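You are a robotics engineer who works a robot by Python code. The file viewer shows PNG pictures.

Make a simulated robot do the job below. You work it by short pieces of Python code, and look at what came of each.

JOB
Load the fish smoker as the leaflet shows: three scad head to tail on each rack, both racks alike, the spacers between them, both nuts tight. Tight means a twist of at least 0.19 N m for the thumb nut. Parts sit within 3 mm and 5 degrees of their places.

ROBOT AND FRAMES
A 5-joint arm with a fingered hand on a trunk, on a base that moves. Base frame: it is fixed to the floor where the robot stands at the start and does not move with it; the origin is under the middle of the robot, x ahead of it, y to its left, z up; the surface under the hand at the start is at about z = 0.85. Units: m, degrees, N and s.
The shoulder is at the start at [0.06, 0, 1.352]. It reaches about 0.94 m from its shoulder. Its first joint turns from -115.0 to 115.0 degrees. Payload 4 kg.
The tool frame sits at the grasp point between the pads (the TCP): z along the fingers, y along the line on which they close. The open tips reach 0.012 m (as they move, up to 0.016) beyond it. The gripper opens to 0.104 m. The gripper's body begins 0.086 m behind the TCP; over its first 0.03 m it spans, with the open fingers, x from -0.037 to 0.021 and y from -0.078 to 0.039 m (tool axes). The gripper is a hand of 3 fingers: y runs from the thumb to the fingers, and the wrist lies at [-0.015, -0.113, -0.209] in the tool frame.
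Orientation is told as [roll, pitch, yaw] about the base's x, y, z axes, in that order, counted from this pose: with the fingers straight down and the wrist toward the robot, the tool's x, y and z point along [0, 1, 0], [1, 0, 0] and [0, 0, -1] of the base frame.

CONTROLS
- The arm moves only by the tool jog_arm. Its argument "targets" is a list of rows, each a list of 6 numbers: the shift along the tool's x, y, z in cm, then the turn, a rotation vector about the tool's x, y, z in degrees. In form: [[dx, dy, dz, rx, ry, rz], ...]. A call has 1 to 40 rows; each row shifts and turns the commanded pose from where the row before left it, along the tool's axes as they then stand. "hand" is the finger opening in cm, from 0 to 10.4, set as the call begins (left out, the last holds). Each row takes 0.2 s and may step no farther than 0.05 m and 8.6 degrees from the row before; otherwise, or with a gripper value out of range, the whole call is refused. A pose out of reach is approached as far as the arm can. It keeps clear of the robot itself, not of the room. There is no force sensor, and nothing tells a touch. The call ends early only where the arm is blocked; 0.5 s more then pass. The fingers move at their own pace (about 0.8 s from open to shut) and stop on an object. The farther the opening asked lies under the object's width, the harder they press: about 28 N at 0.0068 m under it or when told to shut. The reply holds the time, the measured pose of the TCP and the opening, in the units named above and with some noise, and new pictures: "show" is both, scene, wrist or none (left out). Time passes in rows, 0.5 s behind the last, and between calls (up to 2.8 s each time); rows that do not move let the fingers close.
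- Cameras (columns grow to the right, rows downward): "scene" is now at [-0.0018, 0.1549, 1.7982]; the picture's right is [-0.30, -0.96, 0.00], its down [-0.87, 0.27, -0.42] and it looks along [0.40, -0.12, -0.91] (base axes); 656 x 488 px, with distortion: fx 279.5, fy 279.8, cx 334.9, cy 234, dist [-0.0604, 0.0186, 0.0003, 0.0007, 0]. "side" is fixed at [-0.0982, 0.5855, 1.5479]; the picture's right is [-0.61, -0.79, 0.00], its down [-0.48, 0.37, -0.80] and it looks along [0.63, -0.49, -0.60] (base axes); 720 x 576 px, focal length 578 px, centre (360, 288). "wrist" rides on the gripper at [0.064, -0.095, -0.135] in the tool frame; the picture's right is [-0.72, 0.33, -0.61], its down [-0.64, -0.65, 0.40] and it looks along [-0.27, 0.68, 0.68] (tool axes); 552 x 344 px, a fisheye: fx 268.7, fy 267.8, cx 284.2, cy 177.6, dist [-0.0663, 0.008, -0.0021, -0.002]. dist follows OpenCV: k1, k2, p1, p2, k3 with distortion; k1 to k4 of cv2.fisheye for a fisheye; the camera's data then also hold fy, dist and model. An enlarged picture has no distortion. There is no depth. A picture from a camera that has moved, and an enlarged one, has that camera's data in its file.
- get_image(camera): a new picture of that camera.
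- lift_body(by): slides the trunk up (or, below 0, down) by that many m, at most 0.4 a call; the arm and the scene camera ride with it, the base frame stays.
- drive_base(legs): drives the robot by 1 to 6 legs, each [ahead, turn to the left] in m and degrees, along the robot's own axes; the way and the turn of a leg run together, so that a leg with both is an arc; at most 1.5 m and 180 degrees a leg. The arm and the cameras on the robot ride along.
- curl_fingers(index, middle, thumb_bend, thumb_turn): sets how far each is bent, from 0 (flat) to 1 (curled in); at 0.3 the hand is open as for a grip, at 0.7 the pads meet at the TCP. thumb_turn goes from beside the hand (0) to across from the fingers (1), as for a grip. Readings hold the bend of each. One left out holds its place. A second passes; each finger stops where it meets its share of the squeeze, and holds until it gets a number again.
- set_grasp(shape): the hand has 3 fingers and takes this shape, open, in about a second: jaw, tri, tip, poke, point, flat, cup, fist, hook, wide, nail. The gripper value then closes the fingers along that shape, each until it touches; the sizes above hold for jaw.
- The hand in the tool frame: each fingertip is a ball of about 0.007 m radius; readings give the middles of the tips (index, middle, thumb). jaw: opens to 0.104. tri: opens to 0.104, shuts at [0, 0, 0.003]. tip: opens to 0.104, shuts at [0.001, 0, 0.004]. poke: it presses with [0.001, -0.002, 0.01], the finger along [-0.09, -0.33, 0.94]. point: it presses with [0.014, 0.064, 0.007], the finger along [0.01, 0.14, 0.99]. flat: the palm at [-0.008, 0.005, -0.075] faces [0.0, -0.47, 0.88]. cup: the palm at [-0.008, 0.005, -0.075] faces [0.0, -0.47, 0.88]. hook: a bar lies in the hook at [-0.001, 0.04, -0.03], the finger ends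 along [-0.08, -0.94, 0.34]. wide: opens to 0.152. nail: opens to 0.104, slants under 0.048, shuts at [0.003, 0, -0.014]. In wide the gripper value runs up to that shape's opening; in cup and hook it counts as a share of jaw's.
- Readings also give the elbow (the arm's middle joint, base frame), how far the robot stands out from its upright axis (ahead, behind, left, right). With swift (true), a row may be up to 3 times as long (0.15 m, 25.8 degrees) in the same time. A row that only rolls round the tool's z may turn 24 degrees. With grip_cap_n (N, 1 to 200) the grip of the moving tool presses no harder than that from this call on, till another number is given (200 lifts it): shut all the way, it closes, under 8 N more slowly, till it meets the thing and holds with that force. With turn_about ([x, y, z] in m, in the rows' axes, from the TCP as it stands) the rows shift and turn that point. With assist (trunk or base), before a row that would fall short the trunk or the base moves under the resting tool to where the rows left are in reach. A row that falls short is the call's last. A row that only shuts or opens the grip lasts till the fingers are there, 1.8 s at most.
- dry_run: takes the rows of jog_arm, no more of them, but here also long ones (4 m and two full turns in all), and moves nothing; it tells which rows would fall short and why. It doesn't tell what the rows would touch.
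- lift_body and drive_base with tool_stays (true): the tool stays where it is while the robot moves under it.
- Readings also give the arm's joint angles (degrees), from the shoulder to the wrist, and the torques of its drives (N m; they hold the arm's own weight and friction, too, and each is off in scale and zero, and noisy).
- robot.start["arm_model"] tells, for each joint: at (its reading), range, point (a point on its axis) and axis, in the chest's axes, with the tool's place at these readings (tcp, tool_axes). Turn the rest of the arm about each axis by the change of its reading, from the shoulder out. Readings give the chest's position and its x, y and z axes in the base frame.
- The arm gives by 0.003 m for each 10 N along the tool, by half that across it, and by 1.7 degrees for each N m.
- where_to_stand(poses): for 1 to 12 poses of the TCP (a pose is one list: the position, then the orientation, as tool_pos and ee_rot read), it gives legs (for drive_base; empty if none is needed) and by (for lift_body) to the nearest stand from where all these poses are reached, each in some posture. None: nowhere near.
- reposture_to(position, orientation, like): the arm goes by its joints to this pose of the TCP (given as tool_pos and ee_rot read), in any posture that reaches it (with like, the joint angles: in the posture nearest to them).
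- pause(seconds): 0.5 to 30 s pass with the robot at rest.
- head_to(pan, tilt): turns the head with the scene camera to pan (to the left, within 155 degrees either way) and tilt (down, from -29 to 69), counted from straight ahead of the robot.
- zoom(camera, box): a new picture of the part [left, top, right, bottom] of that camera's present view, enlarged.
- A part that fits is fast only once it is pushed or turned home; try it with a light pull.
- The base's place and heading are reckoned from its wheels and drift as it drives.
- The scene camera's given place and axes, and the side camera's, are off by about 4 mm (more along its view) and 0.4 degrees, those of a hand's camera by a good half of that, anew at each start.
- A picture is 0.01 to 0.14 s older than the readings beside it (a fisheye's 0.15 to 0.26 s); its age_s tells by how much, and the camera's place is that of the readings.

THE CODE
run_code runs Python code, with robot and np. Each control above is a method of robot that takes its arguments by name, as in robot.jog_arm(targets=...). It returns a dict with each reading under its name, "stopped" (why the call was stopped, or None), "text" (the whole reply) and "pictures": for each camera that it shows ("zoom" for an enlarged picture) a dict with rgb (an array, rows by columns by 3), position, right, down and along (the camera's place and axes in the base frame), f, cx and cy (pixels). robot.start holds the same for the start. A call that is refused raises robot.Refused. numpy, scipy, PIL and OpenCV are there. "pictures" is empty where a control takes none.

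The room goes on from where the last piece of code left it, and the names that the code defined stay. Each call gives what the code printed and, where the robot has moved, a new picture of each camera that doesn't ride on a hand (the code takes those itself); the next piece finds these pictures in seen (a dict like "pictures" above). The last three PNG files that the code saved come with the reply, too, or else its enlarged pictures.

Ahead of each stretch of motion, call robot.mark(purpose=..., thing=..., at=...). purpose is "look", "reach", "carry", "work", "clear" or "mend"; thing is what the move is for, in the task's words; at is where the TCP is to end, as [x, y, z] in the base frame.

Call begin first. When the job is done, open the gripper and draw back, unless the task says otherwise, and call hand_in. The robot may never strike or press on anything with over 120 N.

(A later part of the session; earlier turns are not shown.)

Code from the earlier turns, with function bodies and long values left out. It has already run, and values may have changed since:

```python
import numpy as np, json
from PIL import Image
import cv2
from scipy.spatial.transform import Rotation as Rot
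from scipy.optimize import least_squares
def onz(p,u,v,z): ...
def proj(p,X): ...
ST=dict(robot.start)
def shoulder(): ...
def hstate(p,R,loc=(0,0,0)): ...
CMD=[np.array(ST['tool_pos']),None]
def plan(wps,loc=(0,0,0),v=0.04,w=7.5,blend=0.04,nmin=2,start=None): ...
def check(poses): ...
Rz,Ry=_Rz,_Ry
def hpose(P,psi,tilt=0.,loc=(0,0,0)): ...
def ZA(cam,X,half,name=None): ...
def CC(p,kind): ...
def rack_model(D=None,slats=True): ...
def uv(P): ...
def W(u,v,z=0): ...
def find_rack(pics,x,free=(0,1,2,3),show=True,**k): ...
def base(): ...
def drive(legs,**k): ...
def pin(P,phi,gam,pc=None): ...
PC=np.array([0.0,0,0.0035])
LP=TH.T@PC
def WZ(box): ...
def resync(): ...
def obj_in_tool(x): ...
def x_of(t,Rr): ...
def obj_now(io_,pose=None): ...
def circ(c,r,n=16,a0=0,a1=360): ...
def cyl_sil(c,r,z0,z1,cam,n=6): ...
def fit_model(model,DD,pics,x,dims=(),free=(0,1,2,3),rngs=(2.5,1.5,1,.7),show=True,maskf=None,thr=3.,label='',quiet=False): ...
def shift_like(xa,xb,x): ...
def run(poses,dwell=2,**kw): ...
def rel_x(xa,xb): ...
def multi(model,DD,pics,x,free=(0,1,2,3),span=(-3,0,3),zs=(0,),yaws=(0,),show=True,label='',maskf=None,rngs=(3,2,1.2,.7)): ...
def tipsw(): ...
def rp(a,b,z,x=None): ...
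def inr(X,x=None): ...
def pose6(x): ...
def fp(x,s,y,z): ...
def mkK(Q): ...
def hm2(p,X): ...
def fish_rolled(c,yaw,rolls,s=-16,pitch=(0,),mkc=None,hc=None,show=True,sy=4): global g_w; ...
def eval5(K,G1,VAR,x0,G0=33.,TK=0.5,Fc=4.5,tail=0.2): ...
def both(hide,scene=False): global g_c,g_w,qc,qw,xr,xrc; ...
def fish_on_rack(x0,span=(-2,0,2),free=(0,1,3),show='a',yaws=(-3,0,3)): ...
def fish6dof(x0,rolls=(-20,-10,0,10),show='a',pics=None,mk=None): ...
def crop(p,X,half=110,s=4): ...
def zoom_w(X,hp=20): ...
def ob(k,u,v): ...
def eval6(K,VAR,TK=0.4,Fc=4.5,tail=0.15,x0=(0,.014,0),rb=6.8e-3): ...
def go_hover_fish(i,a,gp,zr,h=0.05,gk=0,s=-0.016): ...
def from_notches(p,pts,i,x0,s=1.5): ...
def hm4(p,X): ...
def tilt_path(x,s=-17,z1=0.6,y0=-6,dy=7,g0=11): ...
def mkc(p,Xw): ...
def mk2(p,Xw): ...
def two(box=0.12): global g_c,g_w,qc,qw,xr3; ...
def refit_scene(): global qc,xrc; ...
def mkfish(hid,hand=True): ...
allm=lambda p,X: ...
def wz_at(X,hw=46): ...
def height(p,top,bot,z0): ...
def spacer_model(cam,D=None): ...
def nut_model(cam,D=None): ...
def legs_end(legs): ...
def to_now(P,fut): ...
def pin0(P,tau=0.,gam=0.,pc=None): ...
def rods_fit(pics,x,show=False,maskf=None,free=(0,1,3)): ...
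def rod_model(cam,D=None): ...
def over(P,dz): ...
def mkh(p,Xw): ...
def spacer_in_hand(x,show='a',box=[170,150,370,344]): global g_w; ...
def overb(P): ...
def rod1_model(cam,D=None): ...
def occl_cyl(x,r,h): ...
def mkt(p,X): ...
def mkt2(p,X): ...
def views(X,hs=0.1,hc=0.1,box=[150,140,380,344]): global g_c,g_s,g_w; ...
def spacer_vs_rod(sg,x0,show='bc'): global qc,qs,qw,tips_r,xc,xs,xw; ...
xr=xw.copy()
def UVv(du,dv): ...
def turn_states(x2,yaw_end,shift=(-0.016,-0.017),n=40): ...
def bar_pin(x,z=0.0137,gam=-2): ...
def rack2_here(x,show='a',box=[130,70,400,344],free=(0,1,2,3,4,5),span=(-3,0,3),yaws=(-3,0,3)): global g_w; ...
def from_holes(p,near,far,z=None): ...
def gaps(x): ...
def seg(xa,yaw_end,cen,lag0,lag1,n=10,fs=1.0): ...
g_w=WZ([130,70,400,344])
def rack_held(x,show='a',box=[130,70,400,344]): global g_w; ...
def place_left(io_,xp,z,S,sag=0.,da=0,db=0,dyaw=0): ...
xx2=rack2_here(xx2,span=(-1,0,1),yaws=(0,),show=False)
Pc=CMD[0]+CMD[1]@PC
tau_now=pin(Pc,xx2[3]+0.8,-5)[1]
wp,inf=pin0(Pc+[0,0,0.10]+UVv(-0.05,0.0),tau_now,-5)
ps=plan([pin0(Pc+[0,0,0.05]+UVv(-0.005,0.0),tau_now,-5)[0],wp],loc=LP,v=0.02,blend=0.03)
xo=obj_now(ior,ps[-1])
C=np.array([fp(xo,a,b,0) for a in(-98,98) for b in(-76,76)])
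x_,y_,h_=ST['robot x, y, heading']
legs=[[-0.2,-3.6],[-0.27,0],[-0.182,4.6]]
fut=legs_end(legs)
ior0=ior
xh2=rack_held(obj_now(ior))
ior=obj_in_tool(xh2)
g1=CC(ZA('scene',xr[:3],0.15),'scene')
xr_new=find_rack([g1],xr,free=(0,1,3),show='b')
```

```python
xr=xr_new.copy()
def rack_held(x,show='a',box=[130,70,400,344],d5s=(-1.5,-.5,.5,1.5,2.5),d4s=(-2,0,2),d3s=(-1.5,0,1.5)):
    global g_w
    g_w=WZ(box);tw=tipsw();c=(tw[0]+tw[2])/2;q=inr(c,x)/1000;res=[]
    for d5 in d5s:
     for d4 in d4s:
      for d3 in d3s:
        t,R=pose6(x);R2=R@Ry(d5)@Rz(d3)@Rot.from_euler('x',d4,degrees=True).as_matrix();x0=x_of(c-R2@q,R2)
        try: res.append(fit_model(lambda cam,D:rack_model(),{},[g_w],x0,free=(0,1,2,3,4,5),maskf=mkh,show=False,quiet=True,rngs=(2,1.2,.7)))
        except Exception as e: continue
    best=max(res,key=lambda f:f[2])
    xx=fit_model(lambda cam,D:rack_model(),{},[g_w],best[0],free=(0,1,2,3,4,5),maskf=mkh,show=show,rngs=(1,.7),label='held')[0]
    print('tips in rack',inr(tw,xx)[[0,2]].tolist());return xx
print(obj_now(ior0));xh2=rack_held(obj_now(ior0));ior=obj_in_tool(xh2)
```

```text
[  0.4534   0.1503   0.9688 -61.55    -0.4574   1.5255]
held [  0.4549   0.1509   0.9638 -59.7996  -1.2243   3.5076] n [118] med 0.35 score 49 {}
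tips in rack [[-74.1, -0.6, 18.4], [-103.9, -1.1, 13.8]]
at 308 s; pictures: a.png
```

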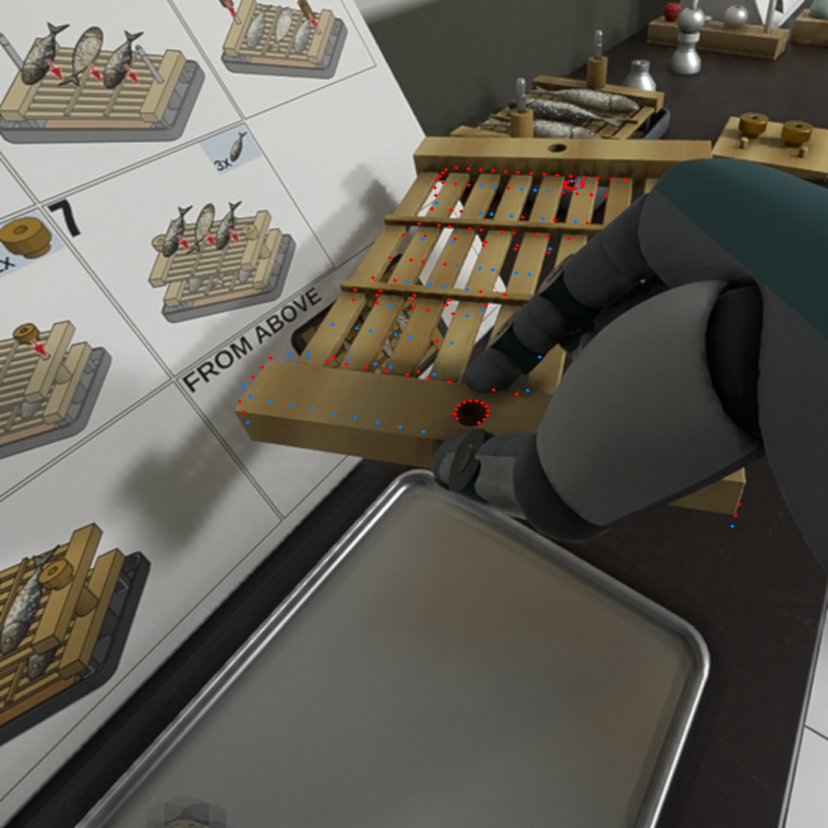

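```python
def pnp(p,pts,x0):
    f=least_squares(lambda x:np.concatenate([proj(p,fp(x,*X))[0]-np.array(q)/1.5 for X,q in pts]),x0,x_scale=[1e-3]*3+[.5]*3);print('pnp rms',np.sqrt(np.mean(f.fun**2)));return f.x
x0=pnp(g_w,[((-87,0,16),(471,413)),((87,0,16),(556,147)),((-98,76,16),(235,409)),((-98,76,0),(253,440)),((98,76,16),(423,137)),((98,-76,16),(711,141)),((-98,-76,0),(739,514))],obj_now(ior0));print(x0)
xh2=rack_held(x0,d5s=(0,),d4s=(0,),d3s=(0,));ior=obj_in_tool(xh2);print(ST['fingertips'],ST['bend'])
g_s=CC(ZA('side',xh2[:3]+[0.015,0.02,0],0.16),'side');Image.fromarray(cv2.resize(g_s['rgb'],None,fx=1.4,fy=1.4,interpolation=cv2.INTER_CUBIC)).save('b.png')
g_c=CC(ZA('scene',xh2[:3],0.17),'scene');Image.fromarray(cv2.resize(g_c['rgb'],None,fx=1.4,fy=1.4,interpolation=cv2.INTER_CUBIC)).save('c.png')
print([ (np.round(uv(fp(xh2,a,b,0)),3).tolist(),round(fp(xh2,a,b,0)[2],3)) for a in(-98,98) for b in(-76,76)])
```

```text
pnp rms 0.8000709830008351
[  0.4587   0.1519   0.9743 -56.4294  -2.4875  -2.7911]
held [  0.4589   0.1522   0.9743 -56.7001  -2.5835  -2.9623] n [182] med 0.14 score 119 {}
tips in rack [[-73.1, -1.0, 16.2], [-103.2, 0.1, 15.0]]
[[-0.0003, 0.015, 0.0035], [-0.0086, -0.0014, -0.0585], [-0.0019, -0.0151, 0.0022]] [0.63, 1.0, 0.64, 1.0]
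[([0.379, 0.101], np.float64(0.973)), ([0.523, 0.149], np.float64(0.966)), ([0.442, -0.085], np.float64(0.983)), ([0.586, -0.036], np.float64(0.976))]
at 308 s; pictures: a.png, b.png, c.png
```

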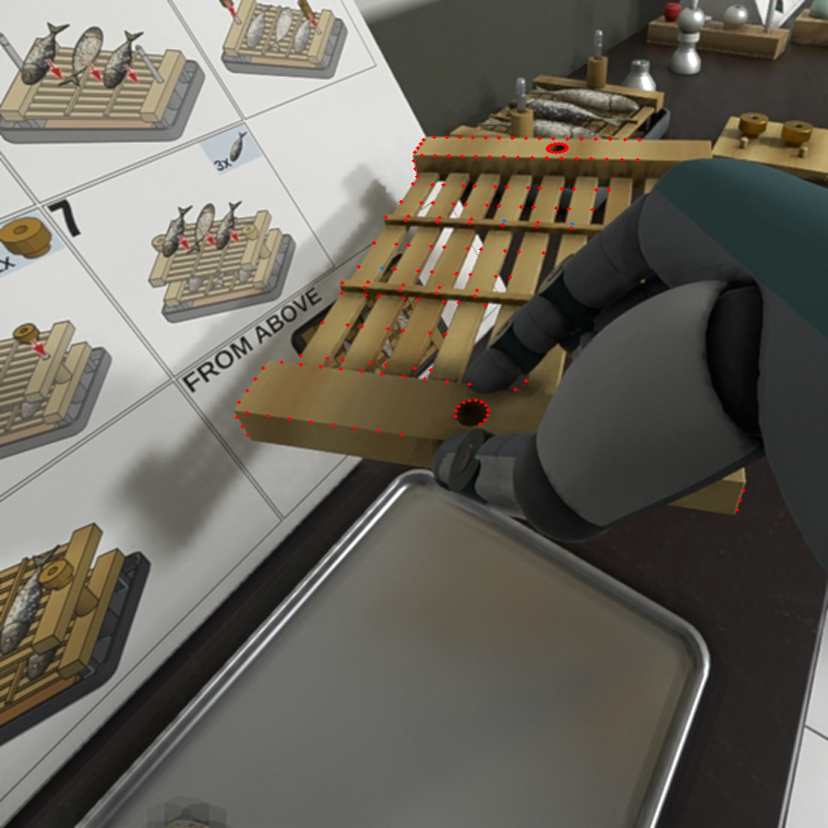

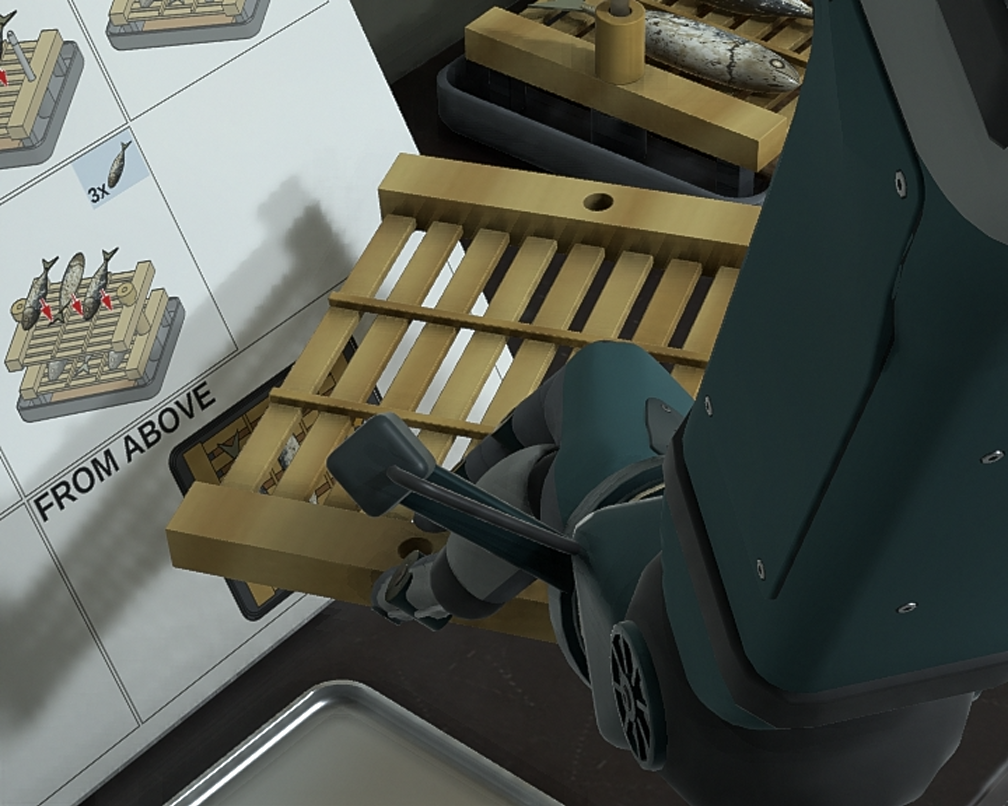

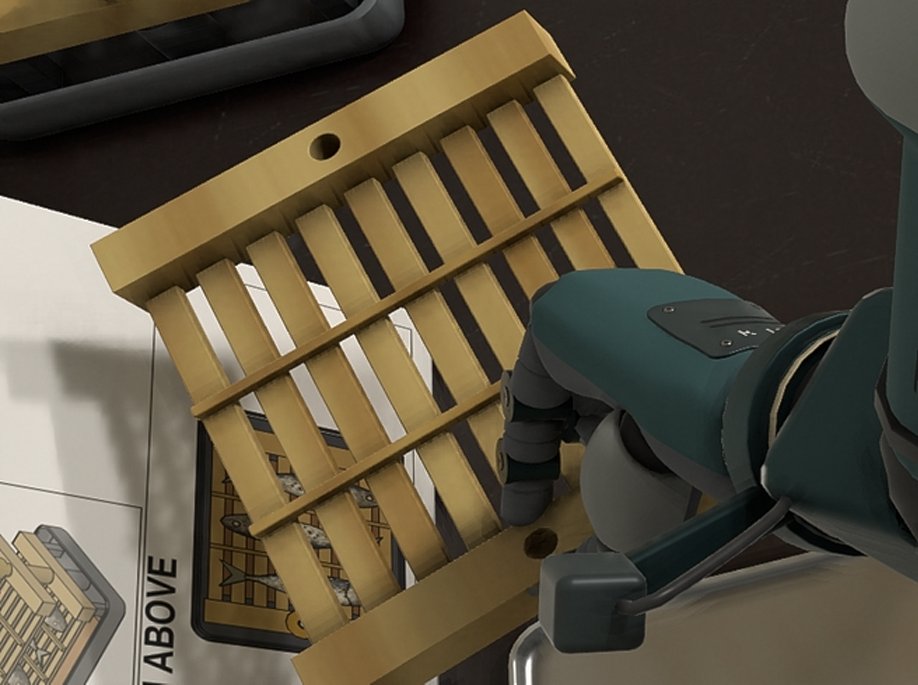

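```python
S=shoulder()
for sag in(0,1.5,3):
    o1=place_left(ior,xr,0.088,S,sag);print(sag,'roll %.1f reach %.3f'%o1[2:],hstate(o1[0],o1[1])[3])
for d in(0.01,0.02):
    o1=place_left(ior,xr,0.088,S-Rz(-76.6)[:,0]*d,1.5);print(d,'roll %.1f reach %.3f'%o1[2:])
```

```text
0 roll 8.1 reach 0.680 {'az': np.float64(-33.24106668758126), 'roll': np.float64(-66.27296132413197), 'lat': np.float64(1.0679703455067596e-14), 'reach': np.float64(0.6804941366258035)}
1.5 roll 6.8 reach 0.685 {'az': np.float64(-33.24047410197543), 'roll': np.float64(-66.23670485365211), 'lat': np.float64(2.4990282512213958e-14), 'reach': np.float64(0.6848807903480324)}
3 roll 5.4 reach 0.690 {'az': np.float64(-33.23869476287035), 'roll': np.float64(-66.12822125588228), 'lat': np.float64(5.299857307383396e-14), 'reach': np.float64(0.6897664857539217)}
0.01 roll 5.7 reach 0.694
0.02 roll 4.7 reach 0.703
at 308 s; pictures: none, as the robot has not moved
```

```python
def wp_of(p,R,loc=LP):
    P,psi,tilt,inf=hstate(p,R,loc);return (P,psi,tilt)
SAG=2.5
o1=place_left(ior,xr,0.0925,S,SAG,da=0.0007,db=-0.001);wpH=wp_of(*o1[:2]);print(o1[2:])
P0,psi0,t0,inf0=hstate(*CMD,LP);infH=hstate(*o1[:2])[3]
def mid_wp(P,f):
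    roll=inf0['roll']+(infH['roll']-inf0['roll'])*f;tilt=t0+(wpH[2]-t0)*f;psi=psi0
    for k in range(6): psi+=roll-hstate(*hpose(P,psi,tilt,LP))[3]['roll']
    return (np.array(P),psi,tilt)
w1=mid_wp(W(0.50,-0.12,wpH[0][2]+0.014),0.6);w2=mid_wp(wpH[0]+UVv(-0.035,0.01)+[0,0,0.01],0.95)
ps=plan([w1,w2,wpH],loc=LP,v=0.025,w=4,blend=0.06);check(ps)
for p in ps[::2]:
    xo=obj_now(ior,p);print(np.round(xo[3:],1),[np.round(np.r_[uv(fp(xo,a,b,0)),fp(xo,a,b,0)[2]],3).tolist() for a,b in((-98,76),(98,76),(98,-76))])
```

```text
(6.046595813997835, np.float64(0.6878980182031057))
n 20 reach 0.323..0.688 roll [-55. -66.] az [-22. -33.]
[-57.5  -2.5  -2.9] [[0.525, 0.139, 0.967], [0.586, -0.047, 0.977], [0.441, -0.094, 0.983]]
[-60.8  -2.   -2.7] [[0.535, 0.093, 0.97], [0.585, -0.096, 0.98], [0.438, -0.134, 0.985]]
[-64.4  -1.1  -2.2] [[0.545, 0.042, 0.975], [0.583, -0.15, 0.983], [0.434, -0.179, 0.986]]
[-67.7  -0.   -1.6] [[0.556, -0.008, 0.98], [0.582, -0.202, 0.985], [0.432, -0.223, 0.985]]
[-70.9   1.2  -0.8] [[0.566, -0.059, 0.985], [0.582, -0.254, 0.988], [0.431, -0.266, 0.984]]
[-73.2   2.6   0.1] [[0.585, -0.106, 0.989], [0.593, -0.302, 0.989], [0.441, -0.308, 0.982]]
[-74.3   3.7   0.9] [[0.613, -0.145, 0.991], [0.617, -0.341, 0.988], [0.466, -0.344, 0.978]]
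[-74.7   4.6   1.5] [[0.647, -0.18, 0.991], [0.65, -0.376, 0.986], [0.498, -0.377, 0.974]]
[-75.    5.4   2.1] [[0.682, -0.212, 0.99], [0.684, -0.408, 0.983], [0.533, -0.409, 0.968]]
[-74.4   6.    2.4] [[0.716, -0.229, 0.983], [0.72, -0.425, 0.975], [0.569, -0.427, 0.959]]
at 308 s; pictures: none, as the robot has not moved
```

```python
run(ps,dwell=2)
print(obj_now(ior));xh2=rack_held(obj_now(ior),d5s=(-2,0,2),d4s=(-2,0,2),d3s=(-2,0,2));ior=obj_in_tool(xh2)
g_s=CC(ZA('side',rp(0,0,70)+[0.015,0.02,0],0.15),'side');Image.fromarray(cv2.resize(g_s['rgb'],None,fx=1.4,fy=1.4,interpolation=cv2.INTER_CUBIC)).save('b.png')
g_c=CC(ZA('scene',rp(0,0,60),0.15),'scene');Image.fromarray(cv2.resize(g_c['rgb'],None,fx=1.5,fy=1.5,interpolation=cv2.INTER_CUBIC)).save('c.png')
```

```text
t 312.2 stopped None pos [ 0.6851 -0.073   0.991 ] err mm [ 0.2  0.5 -0. ] deg [ 0.07  0.02 -0.  ] q [-43.2  73.9  31.2  15.2  66.5] chest [-0.0962, 0.4399, 1.1087]
[  0.7123  -0.1566   0.9691 -74.2472   6.0428   2.5046]
held [  0.7094  -0.1552   0.967  -76.7244   6.2298   5.4454] n [105] med 0.39 score 42 {}
tips in rack [[-71.8, -1.4, 14.8], [-101.0, 0.2, 14.7]]
at 312 s; pictures: scene, side, a.png, b.png, c.png
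```

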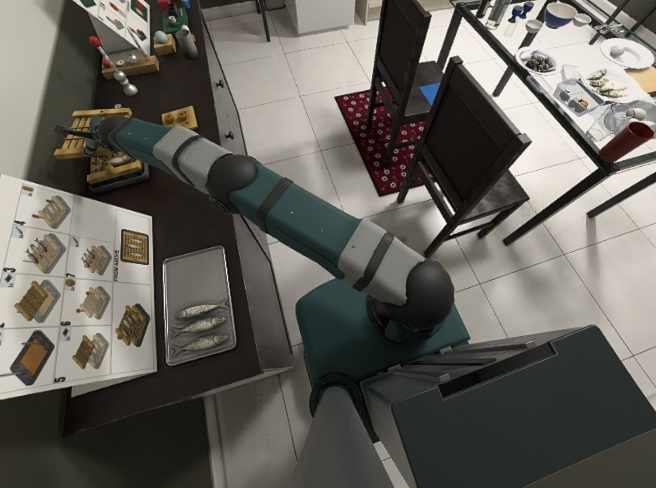

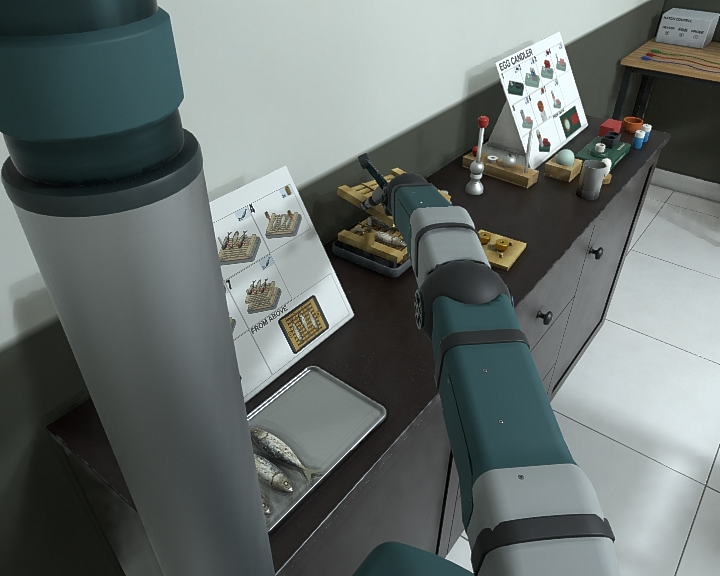

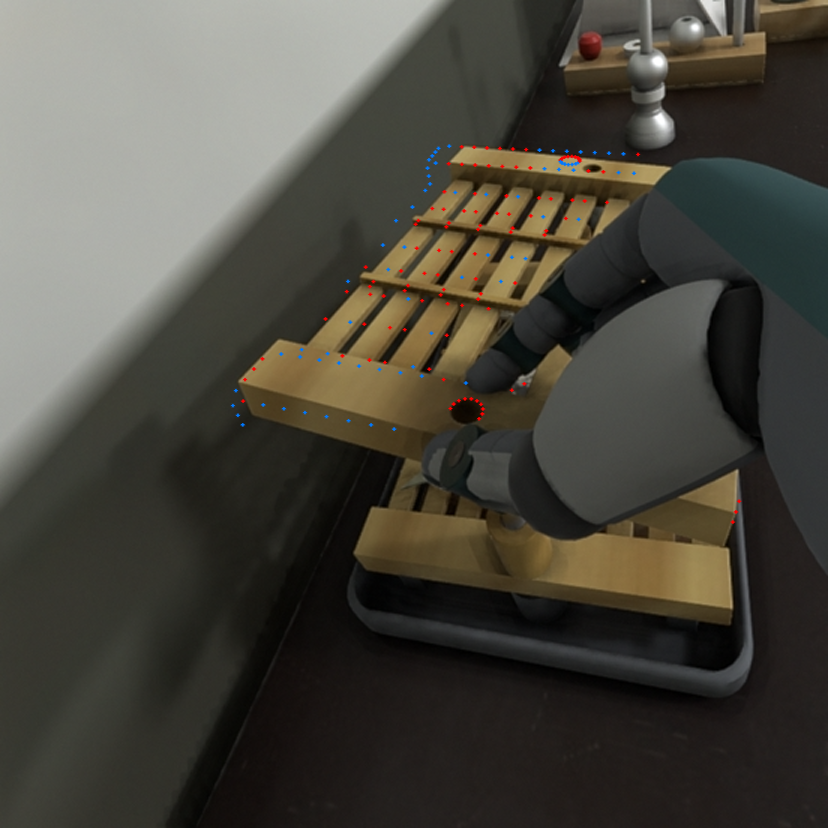

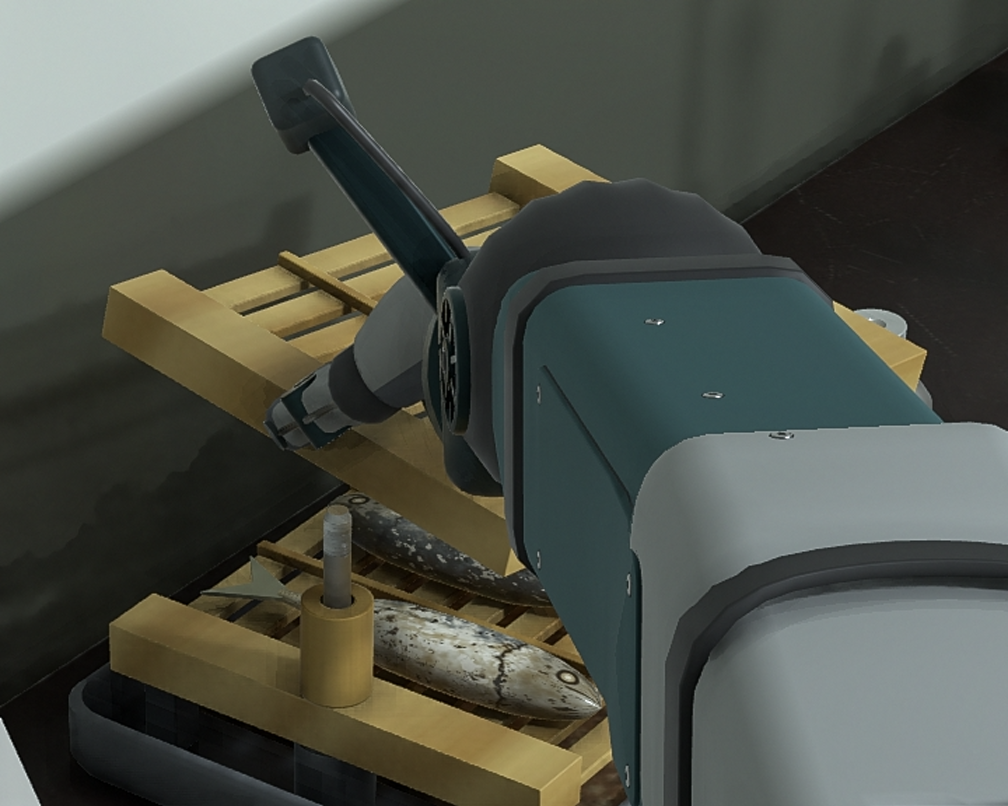

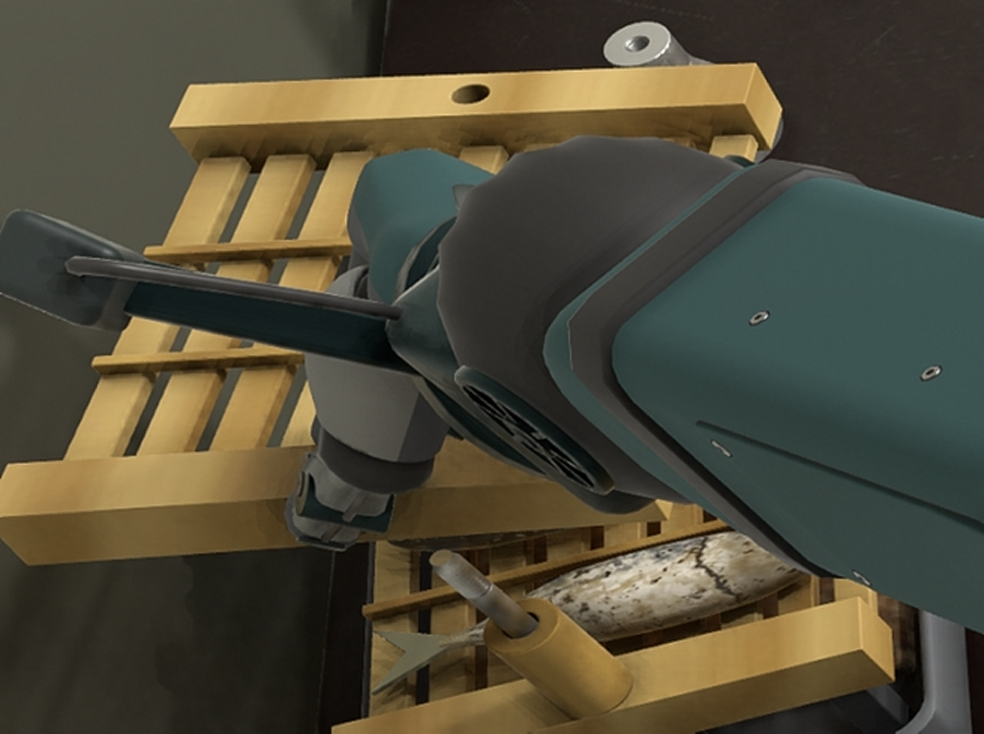

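```python
x0=pnp(g_w,[((-87,0,16),(466,411)),((87,0,16),(592,168)),((-98,76,16),(239,380)),((-98,76,0),(255,415)),((98,76,16),(464,146)),((-98,-76,0),(730,545))],obj_now(ior0));print(x0)
xh2=rack_held(x0,d5s=(-1,0,1),d4s=(-1,0,1),d3s=(0,));print('first attitude would give',obj_now(ior0))
# lower rack in the same wrist picture and in the scene picture
def hull_mask(xs_,box=(-98,98,-76,76,0,16)):
    def mk(p,Xw):
        m=mkh(p,Xw)
        for x in xs_:
            P=np.array([fp(x,a,b,z) for a in box[:2] for b in box[2:4] for z in box[4:]]);h=cv2.convexHull(proj(p,P).astype(np.float32))
            m&=np.array([cv2.pointPolygonTest(h,(float(a),float(b)),True)<-3 for a,b in proj(p,Xw)])
        return m
    return mk
def base_model(cam,D=None):
    """left bar of the lower rack, spacers and rods, in the lower rack's frame"""
    P,T,B=rack_model();k=(np.abs(P[:,0])>0.07)&(np.hypot(np.abs(P[:,0])-0.087,P[:,1])>0.014);P=list(P[k]*1000);T=list(T[k]);c=cam*1000
    for s,(a,b) in((1,(87.7,-1.0)),(-1,(-86.3,-0.3))):
        q=cyl_sil((a,b),4,49,72,c,10);P+=q[0];T+=q[1];q=circ((a,b,75.8),3,10);P+=q[0];T+=q[1]
    B=np.vstack([B,np.array([[[s*87-8,-8,16],[s*87+8,8,46]] for s in(-1,1)])/1000])
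    return np.array(P)/1000,np.array(T),B
xw=multi(base_model,{},[g_w],xr,free=(0,1,2,3),span=(-3,0,3),maskf=hull_mask([xh2]),show='b',rngs=(2.5,1.5,1,.7),label='lower w');print(inr(xw[:3]))
def holes(xh,xl):
    n=inr(fp(xh,-87,0,0),xl)-[87.7,-1.0,75.8];f=inr(fp(xh,87,0,0),xl)-[-86.3,-0.3,75.8];r=rel_x(xl,xh)
    print('near hole',n,'far hole',f,'yaw %.1f roll %.1f sag %.1f'%((r[3]+360)%360-180,r[4],r[5]));return n,f
holes(xh2,xw)
```

```text
pnp rms 0.9464349564608106
[  0.7036  -0.1566   0.9645 -80.4214   6.7943   7.0617]
held [  0.7046  -0.1565   0.9639 -80.5374   7.4162   6.8956] n [159] med 0.12 score 116 {}
tips in rack [[-72.6, -0.5, 16.0], [-101.9, -0.8, 15.4]]
first attitude would give [  0.7072  -0.156    0.963  -78.8637   7.6918   7.6818]
lower w 399 [  0.7102  -0.1597   0.8789 105.948   -0.      -0.    ] n [36] med 0.07 score 32 {}
[-1.6  1.9 -1.6]
near hole [ 2.8 -3.6 19.6] far hole [ 5.  13.9 -1.2] yaw -6.5 roll 7.4 sag 6.9
at 312 s; pictures: a.png, b.png
```

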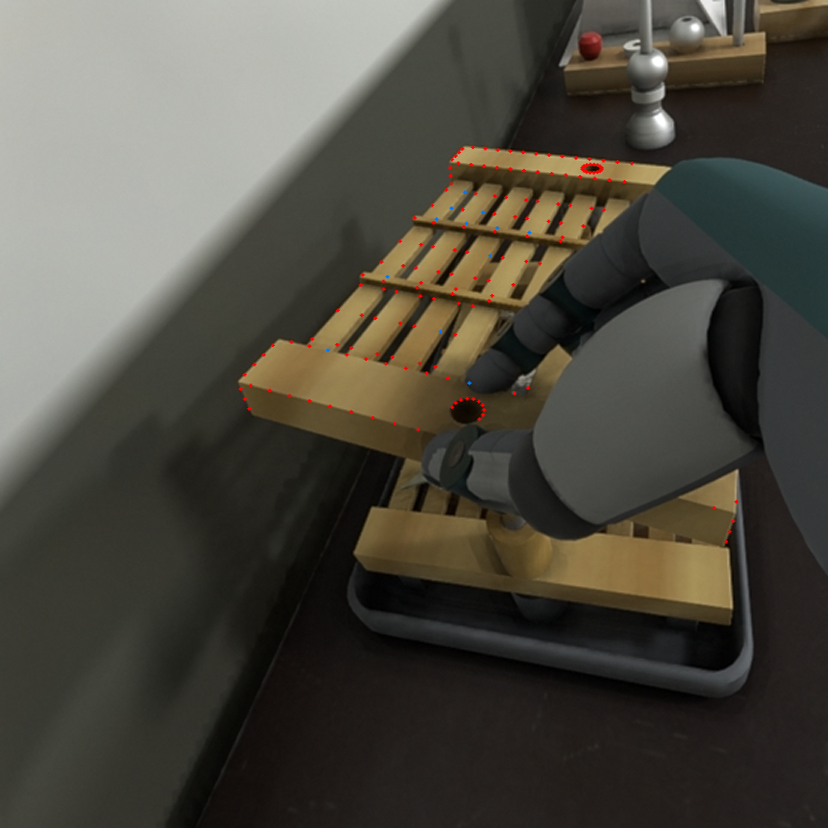

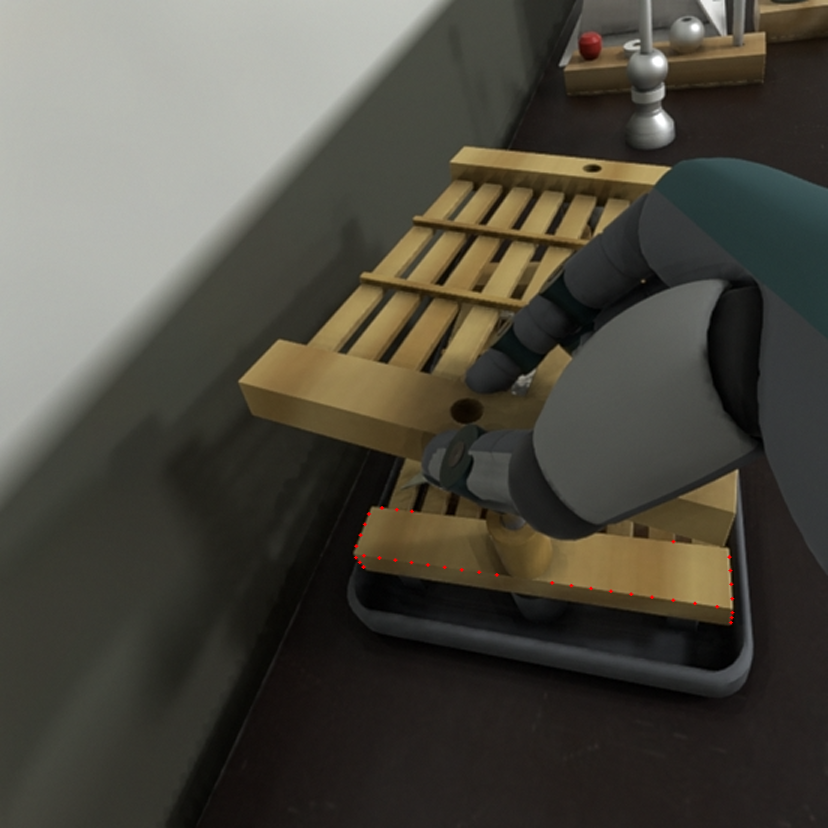

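```python
ior=ior0;xr=xw.copy()
for sag in(0.5,1.5,2.5): print(place_left(ior,xr,0.088,S,sag,da=0.0007,db=-0.001)[2:])
SAG=1.5
o1=place_left(ior,xr,0.0875,S,SAG,da=0.0007,db=-0.001);wpH=wp_of(*o1[:2])
P0,psi0,t0,inf0=hstate(*CMD,LP)
w1=(P0+[0,0,0.003],psi0+(wpH[1]-psi0)*0.25,t0+(wpH[2]-t0)*0.6)
ps=plan([w1,wpH],loc=LP,v=0.004,w=1.6,blend=0.002);check(ps)
for p in ps: holes(obj_now(ior,p),xr)
```

```text
(2.7966958029694253, np.float64(0.686583488104544))
(1.8981625183094955, np.float64(0.6897628406077945))
(0.9644254785021322, np.float64(0.6931582858627513))
n 8 reach 0.688..0.690 roll [-66. -57.] az [-33. -33.]
near hole [ 2.6 -3.5 20.7] far hole [ 4.4  7.9 -1.2] yaw -4.5 roll 7.4 sag 7.2
near hole [ 2.4 -3.3 22. ] far hole [3.8 6.5 2.7] yaw -3.8 roll 6.7 sag 6.4
near hole [ 2.  -2.8 21.2] far hole [3.  5.  5.1] yaw -3.1 roll 5.8 sag 5.3
near hole [ 1.5 -2.1 18.9] far hole [2.1 3.6 5.7] yaw -2.3 roll 4.9 sag 4.4
near hole [ 1.  -1.4 16.5] far hole [1.4 2.2 6.2] yaw -1.5 roll 3.9 sag 3.4
near hole [ 0.5 -0.7 14.1] far hole [0.7 0.8 6.7] yaw -0.8 roll 2.9 sag 2.4
near hole [ 0.2 -0.2 12.5] far hole [ 0.3 -0.2  7. ] yaw -0.3 roll 2.2 sag 1.8
near hole [ 0.   0.  11.7] far hole [ 0.1 -0.7  7.1] yaw -0.0 roll 1.9 sag 1.5
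at 312 s; pictures: none, as the robot has not moved
```

```python
w1=(P0+[0,0,0.005],psi0+(wpH[1]-psi0)*0.1,t0+(wpH[2]-t0)*0.4)
ps=plan([w1,wpH],loc=LP,v=0.004,w=1.6,blend=0.002);check(ps)
run(ps,dwell=3)
def measure_held(show='ab'):
    global xh2,xw
    xh2=rack_held(obj_now(ior),d5s=(-1.5,0,1.5),d4s=(-1.5,0,1.5),d3s=(-1.5,0,1.5),show=show[0])
    xw=multi(base_model,{},[g_w],xr,free=(0,1,2,3),span=(-2,0,2),maskf=hull_mask([xh2]),show=False,rngs=(2.5,1.5,1,.7),label='lower w');print(inr(xw[:3]))
    return holes(xh2,xw)
n,f=measure_held()
g_c=CC(ZA('scene',rp(0,0,60),0.15),'scene');Image.fromarray(cv2.resize(g_c['rgb'],None,fx=1.5,fy=1.5,interpolation=cv2.INTER_CUBIC)).save('c.png')
g_s=CC(ZA('side',rp(0,0,70)+[0.015,0.02,0],0.15),'side');Image.fromarray(cv2.resize(g_s['rgb'],None,fx=1.5,fy=1.5,interpolation=cv2.INTER_CUBIC)).save('b.png')
```

```text
n 9 reach 0.688..0.690 roll [-66. -57.] az [-33. -33.]
t 314.7 stopped None pos [ 0.6832 -0.0745  0.9825] err mm [-0.3  0.8 -0.8] deg [ 0.09 -0.02 -0.04] q [-43.2  75.1  29.7  14.8  56.7] chest [-0.0961, 0.4399, 1.1087]
held [  0.7122  -0.1572   0.9672 -72.909    0.6901   0.3484] n [106] med 0.49 score 36 {}
tips in rack [[-72.7, -0.1, 14.7], [-101.3, -3.6, 10.2]]
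lower w 424 [  0.7093  -0.1602   0.8792 105.9006  -0.      -0.    ] n [40] med 0.08 score 35 {}
[-0.2  1.1  0.3]
near hole [ 1.4 -0.8 12.7] far hole [ 1.5 -5.1 11.7] yaw 1.2 roll 0.7 sag 0.3
at 315 s; pictures: scene, side, a.png, c.png, b.png
```

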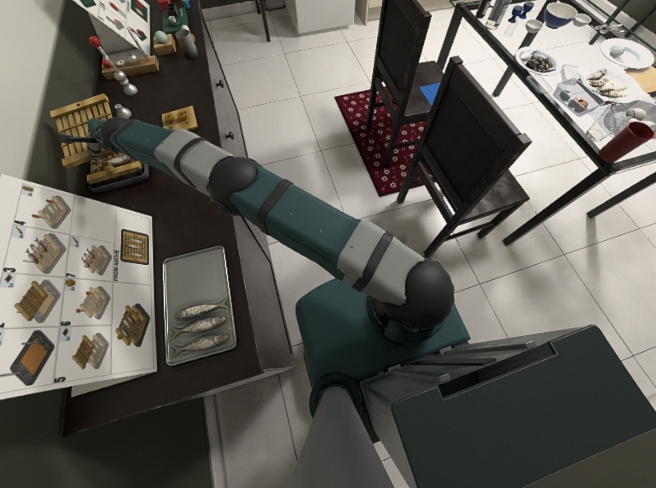

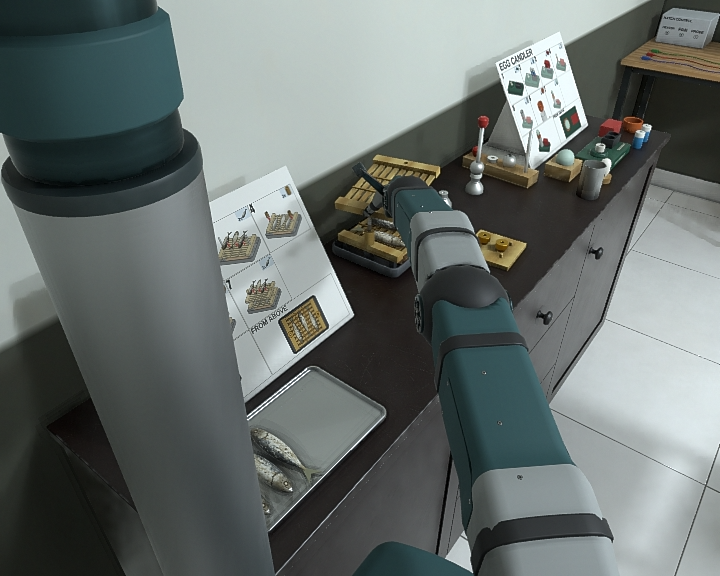

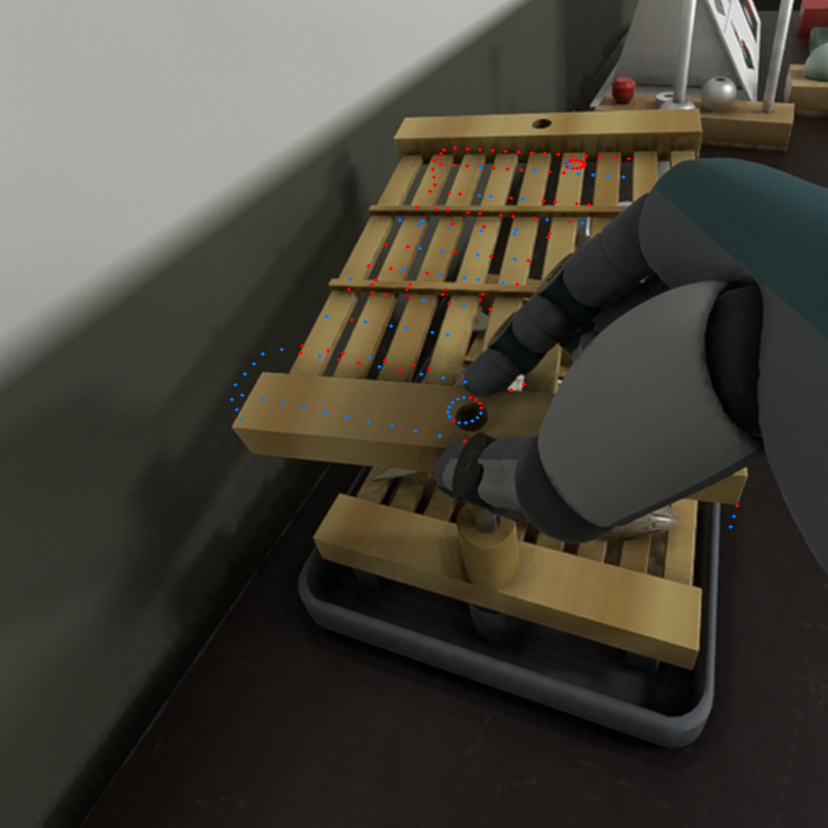

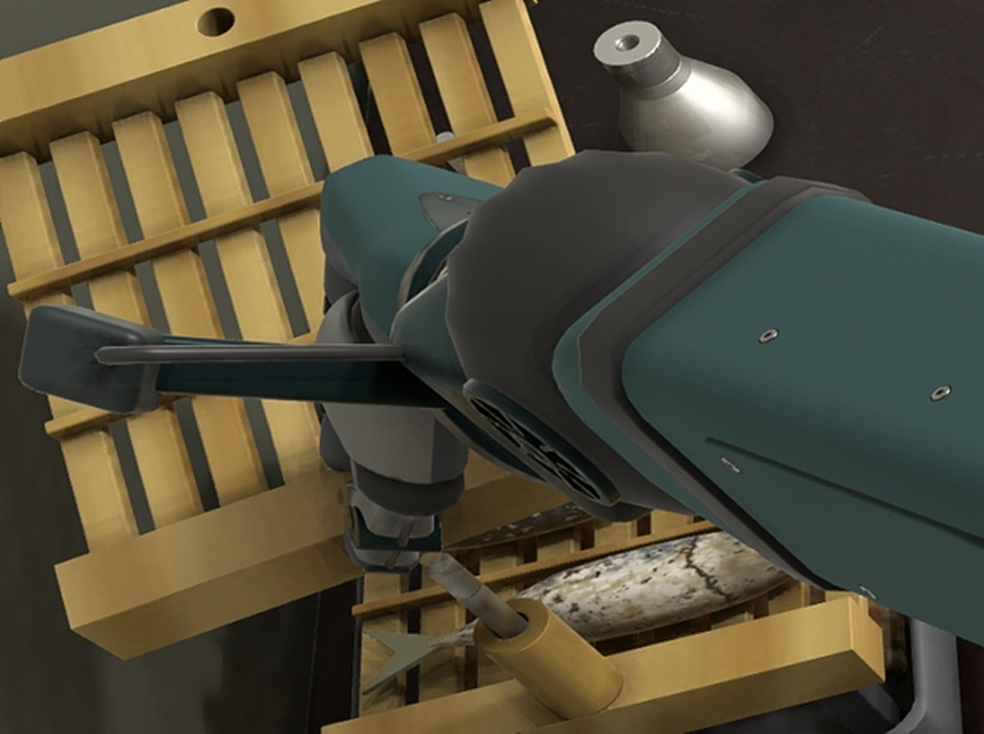

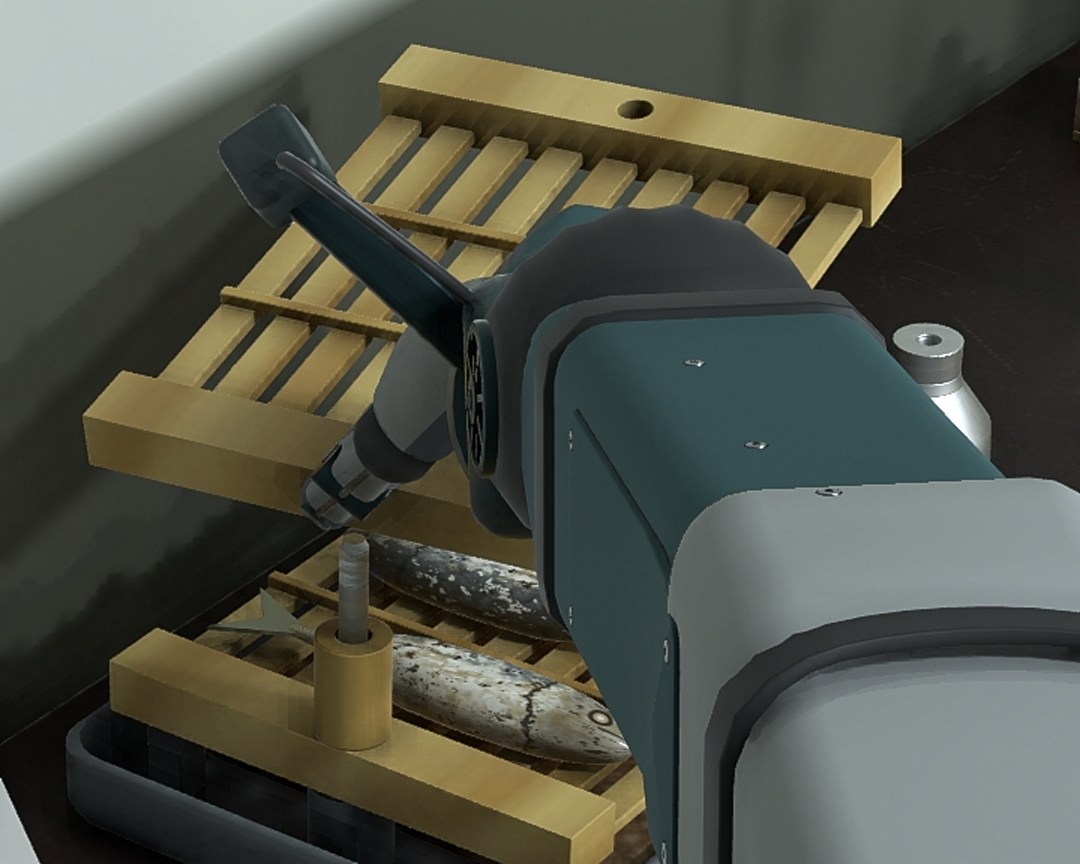

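```python
x0=pnp(g_w,[((-87,0,16),(470,417)),((87,0,16),(541,123)),((-98,76,16),(233,426)),((-98,76,0),(250,453)),((98,76,16),(405,117)),((98,-76,16),(701,110)),((-98,-76,0),(741,504))],obj_now(ior0));print(x0)
xh2=rack_held(x0,d5s=(0,),d4s=(0,),d3s=(0,));holes(xh2,xw);print(ST['fingertips'],ST['bend'],ST['width'],g_w['age_s'],g_s['age_s'],g_c['age_s'])
def lowfit(p,x0,mk): return multi(base_model,{},[p],x0,free=(0,1,3),span=(-2,0,2),maskf=mk,show=False,rngs=(2.5,1.5,1,.7),label='lower')
xs=lowfit(g_s,np.array([0.7267,-0.1363,0.8805,106.55,0,0]),lambda p,X:(proj(p,X)[:,1]>390)&(proj(p,X)[:,0]<420))
xs2=pnp(g_s,[((87,0,16),(635,109)),((-98,76,16),(83,414)),((-98,76,0),(89,464)),((98,76,16),(412,44)),((98,-76,16),(901,138)),((76,-76,0),(868,228)),((-76,76,16),(122,371))],shift_like(xw,xs,xh2));holes(xs2,xs)
print('far wall-side corner',uv(fp(xh2,98,76,8)),'wall base',[uv(onz(g_w,u_/1.5,v_/1.5,0.85)) for u_,v_ in((300,540),(150,720),(600,90))])
```

```text
pnp rms 0.8815702017683803
[  0.7187  -0.1563   0.9768 -66.8881  -1.3439  -7.6142]
held [  0.7194  -0.1565   0.9766 -66.9496  -1.3426  -7.9703] n [193] med 0.12 score 135 {}
tips in rack [[-72.9, 0.2, 16.1], [-102.1, -0.2, 15.7]]
near hole [-1.4  1.2  9.5] far hole [  1.6 -21.3  33.6] yaw 7.1 roll -1.3 sag -8.0
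[[0.001, 0.0138, 0.0041], [-0.0086, -0.0014, -0.0585], [-0.0036, -0.0149, 0.0021]] [0.64, 1.0, 0.64, 1.0] 0.0131 0.229 0.112 0.032
lower 578 [  0.7276  -0.1373   0.8805 106.7311   0.       0.    ] n [59] med 0.12 score 44 {}
pnp rms 0.5295230657740116
near hole [-6.7 -2.2  6.6] far hole [ -3.3 -26.3  31.5] yaw 7.7 roll -1.4 sag -8.2
far wall-side corner [ 0.747  -0.4153] wall base [array([ 0.7523, -0.2493]), array([ 0.7656, -0.1649]), array([ 0.7398, -0.9317])]
at 315 s; pictures: a.png
```

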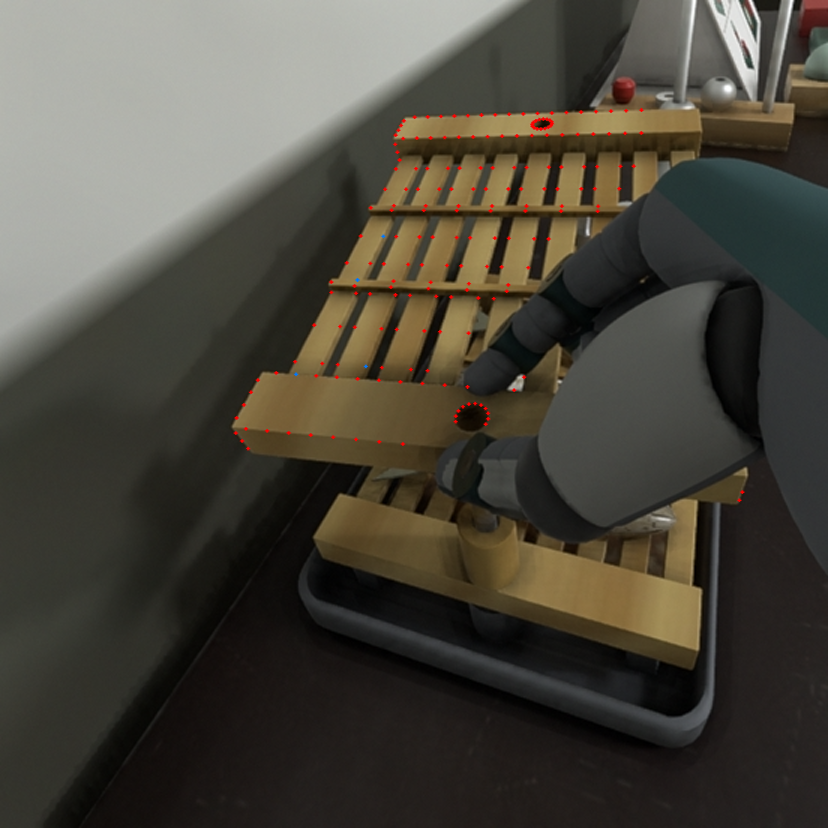

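```python
r=run([(CMD[0],CMD[1])]*2,dwell=2,hand=0,grip_cap_n=16);print(ST['fingertips'],ST['width'])
g_w=WZ([130,70,400,344]);Image.fromarray(cv2.resize(g_w['rgb'],None,fx=1.5,fy=1.5,interpolation=cv2.INTER_CUBIC)).save('a.png')
def held_search():
    """the rack turns about the tool's z in the pinch: search along that one-parameter family"""
    global g_w
    g_w=WZ([130,70,400,344]);xA=obj_now(ior0);tA,RA=pose6(xA);c=CMD[0]+CMD[1]@PC;res=[]
    rel=Rot.from_matrix(pose6(obj_now(iorB))[1]@RA.T).as_rotvec();dt=obj_now(iorB)[:3]-tA
    for f in np.arange(-0.6,1.45,0.08):
        R=Rot.from_rotvec(rel*f).as_matrix();x0=x_of(tA+dt*f,R@RA)
        try: res.append(fit_model(lambda cam,D:rack_model(),{},[g_w],x0,free=(0,1,2,3,4,5),maskf=mkh,show=False,quiet=True,rngs=(2.5,1.5,1,.7))+(f,))
        except Exception as e: pass
    b=max(res,key=lambda q:q[2]);print('family',round(b[3],2))
    xx=fit_model(lambda cam,D:rack_model(),{},[g_w],b[0],free=(0,1,2,3,4,5),maskf=mkh,show='a',rngs=(1,.7),label='held')[0];print('tips in rack',inr(tipsw(),xx)[[0,2]].tolist());return xx
iorB=obj_in_tool(xh2)
xh2=held_search();holes(xh2,xw)
```

```text
t 316.0 stopped None pos [ 0.6832 -0.0744  0.9826] err mm [-0.3  0.9 -0.7] deg [ 0.09 -0.02 -0.04] q [-43.2  75.1  29.7  14.8  56.7] chest [-0.0962, 0.44, 1.1087]
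[[-0.0002, 0.0147, 0.0042], [-0.0086, -0.0014, -0.0585], [0.0006, -0.0167, 0.0029]] 0.0142
family -0.12
held [  0.7067  -0.1586   0.9636 -77.1073   2.3139   1.7384] n [159] med 0.12 score 118 {}
tips in rack [[-72.1, 0.1, 15.7], [-103.4, -1.4, 13.6]]
near hole [ 1.4 -1.4 11.3] far hole [1.7 6.9 6. ] yaw -3.0 roll 2.3 sag 1.7
at 316 s; pictures: scene, side, a.png
```

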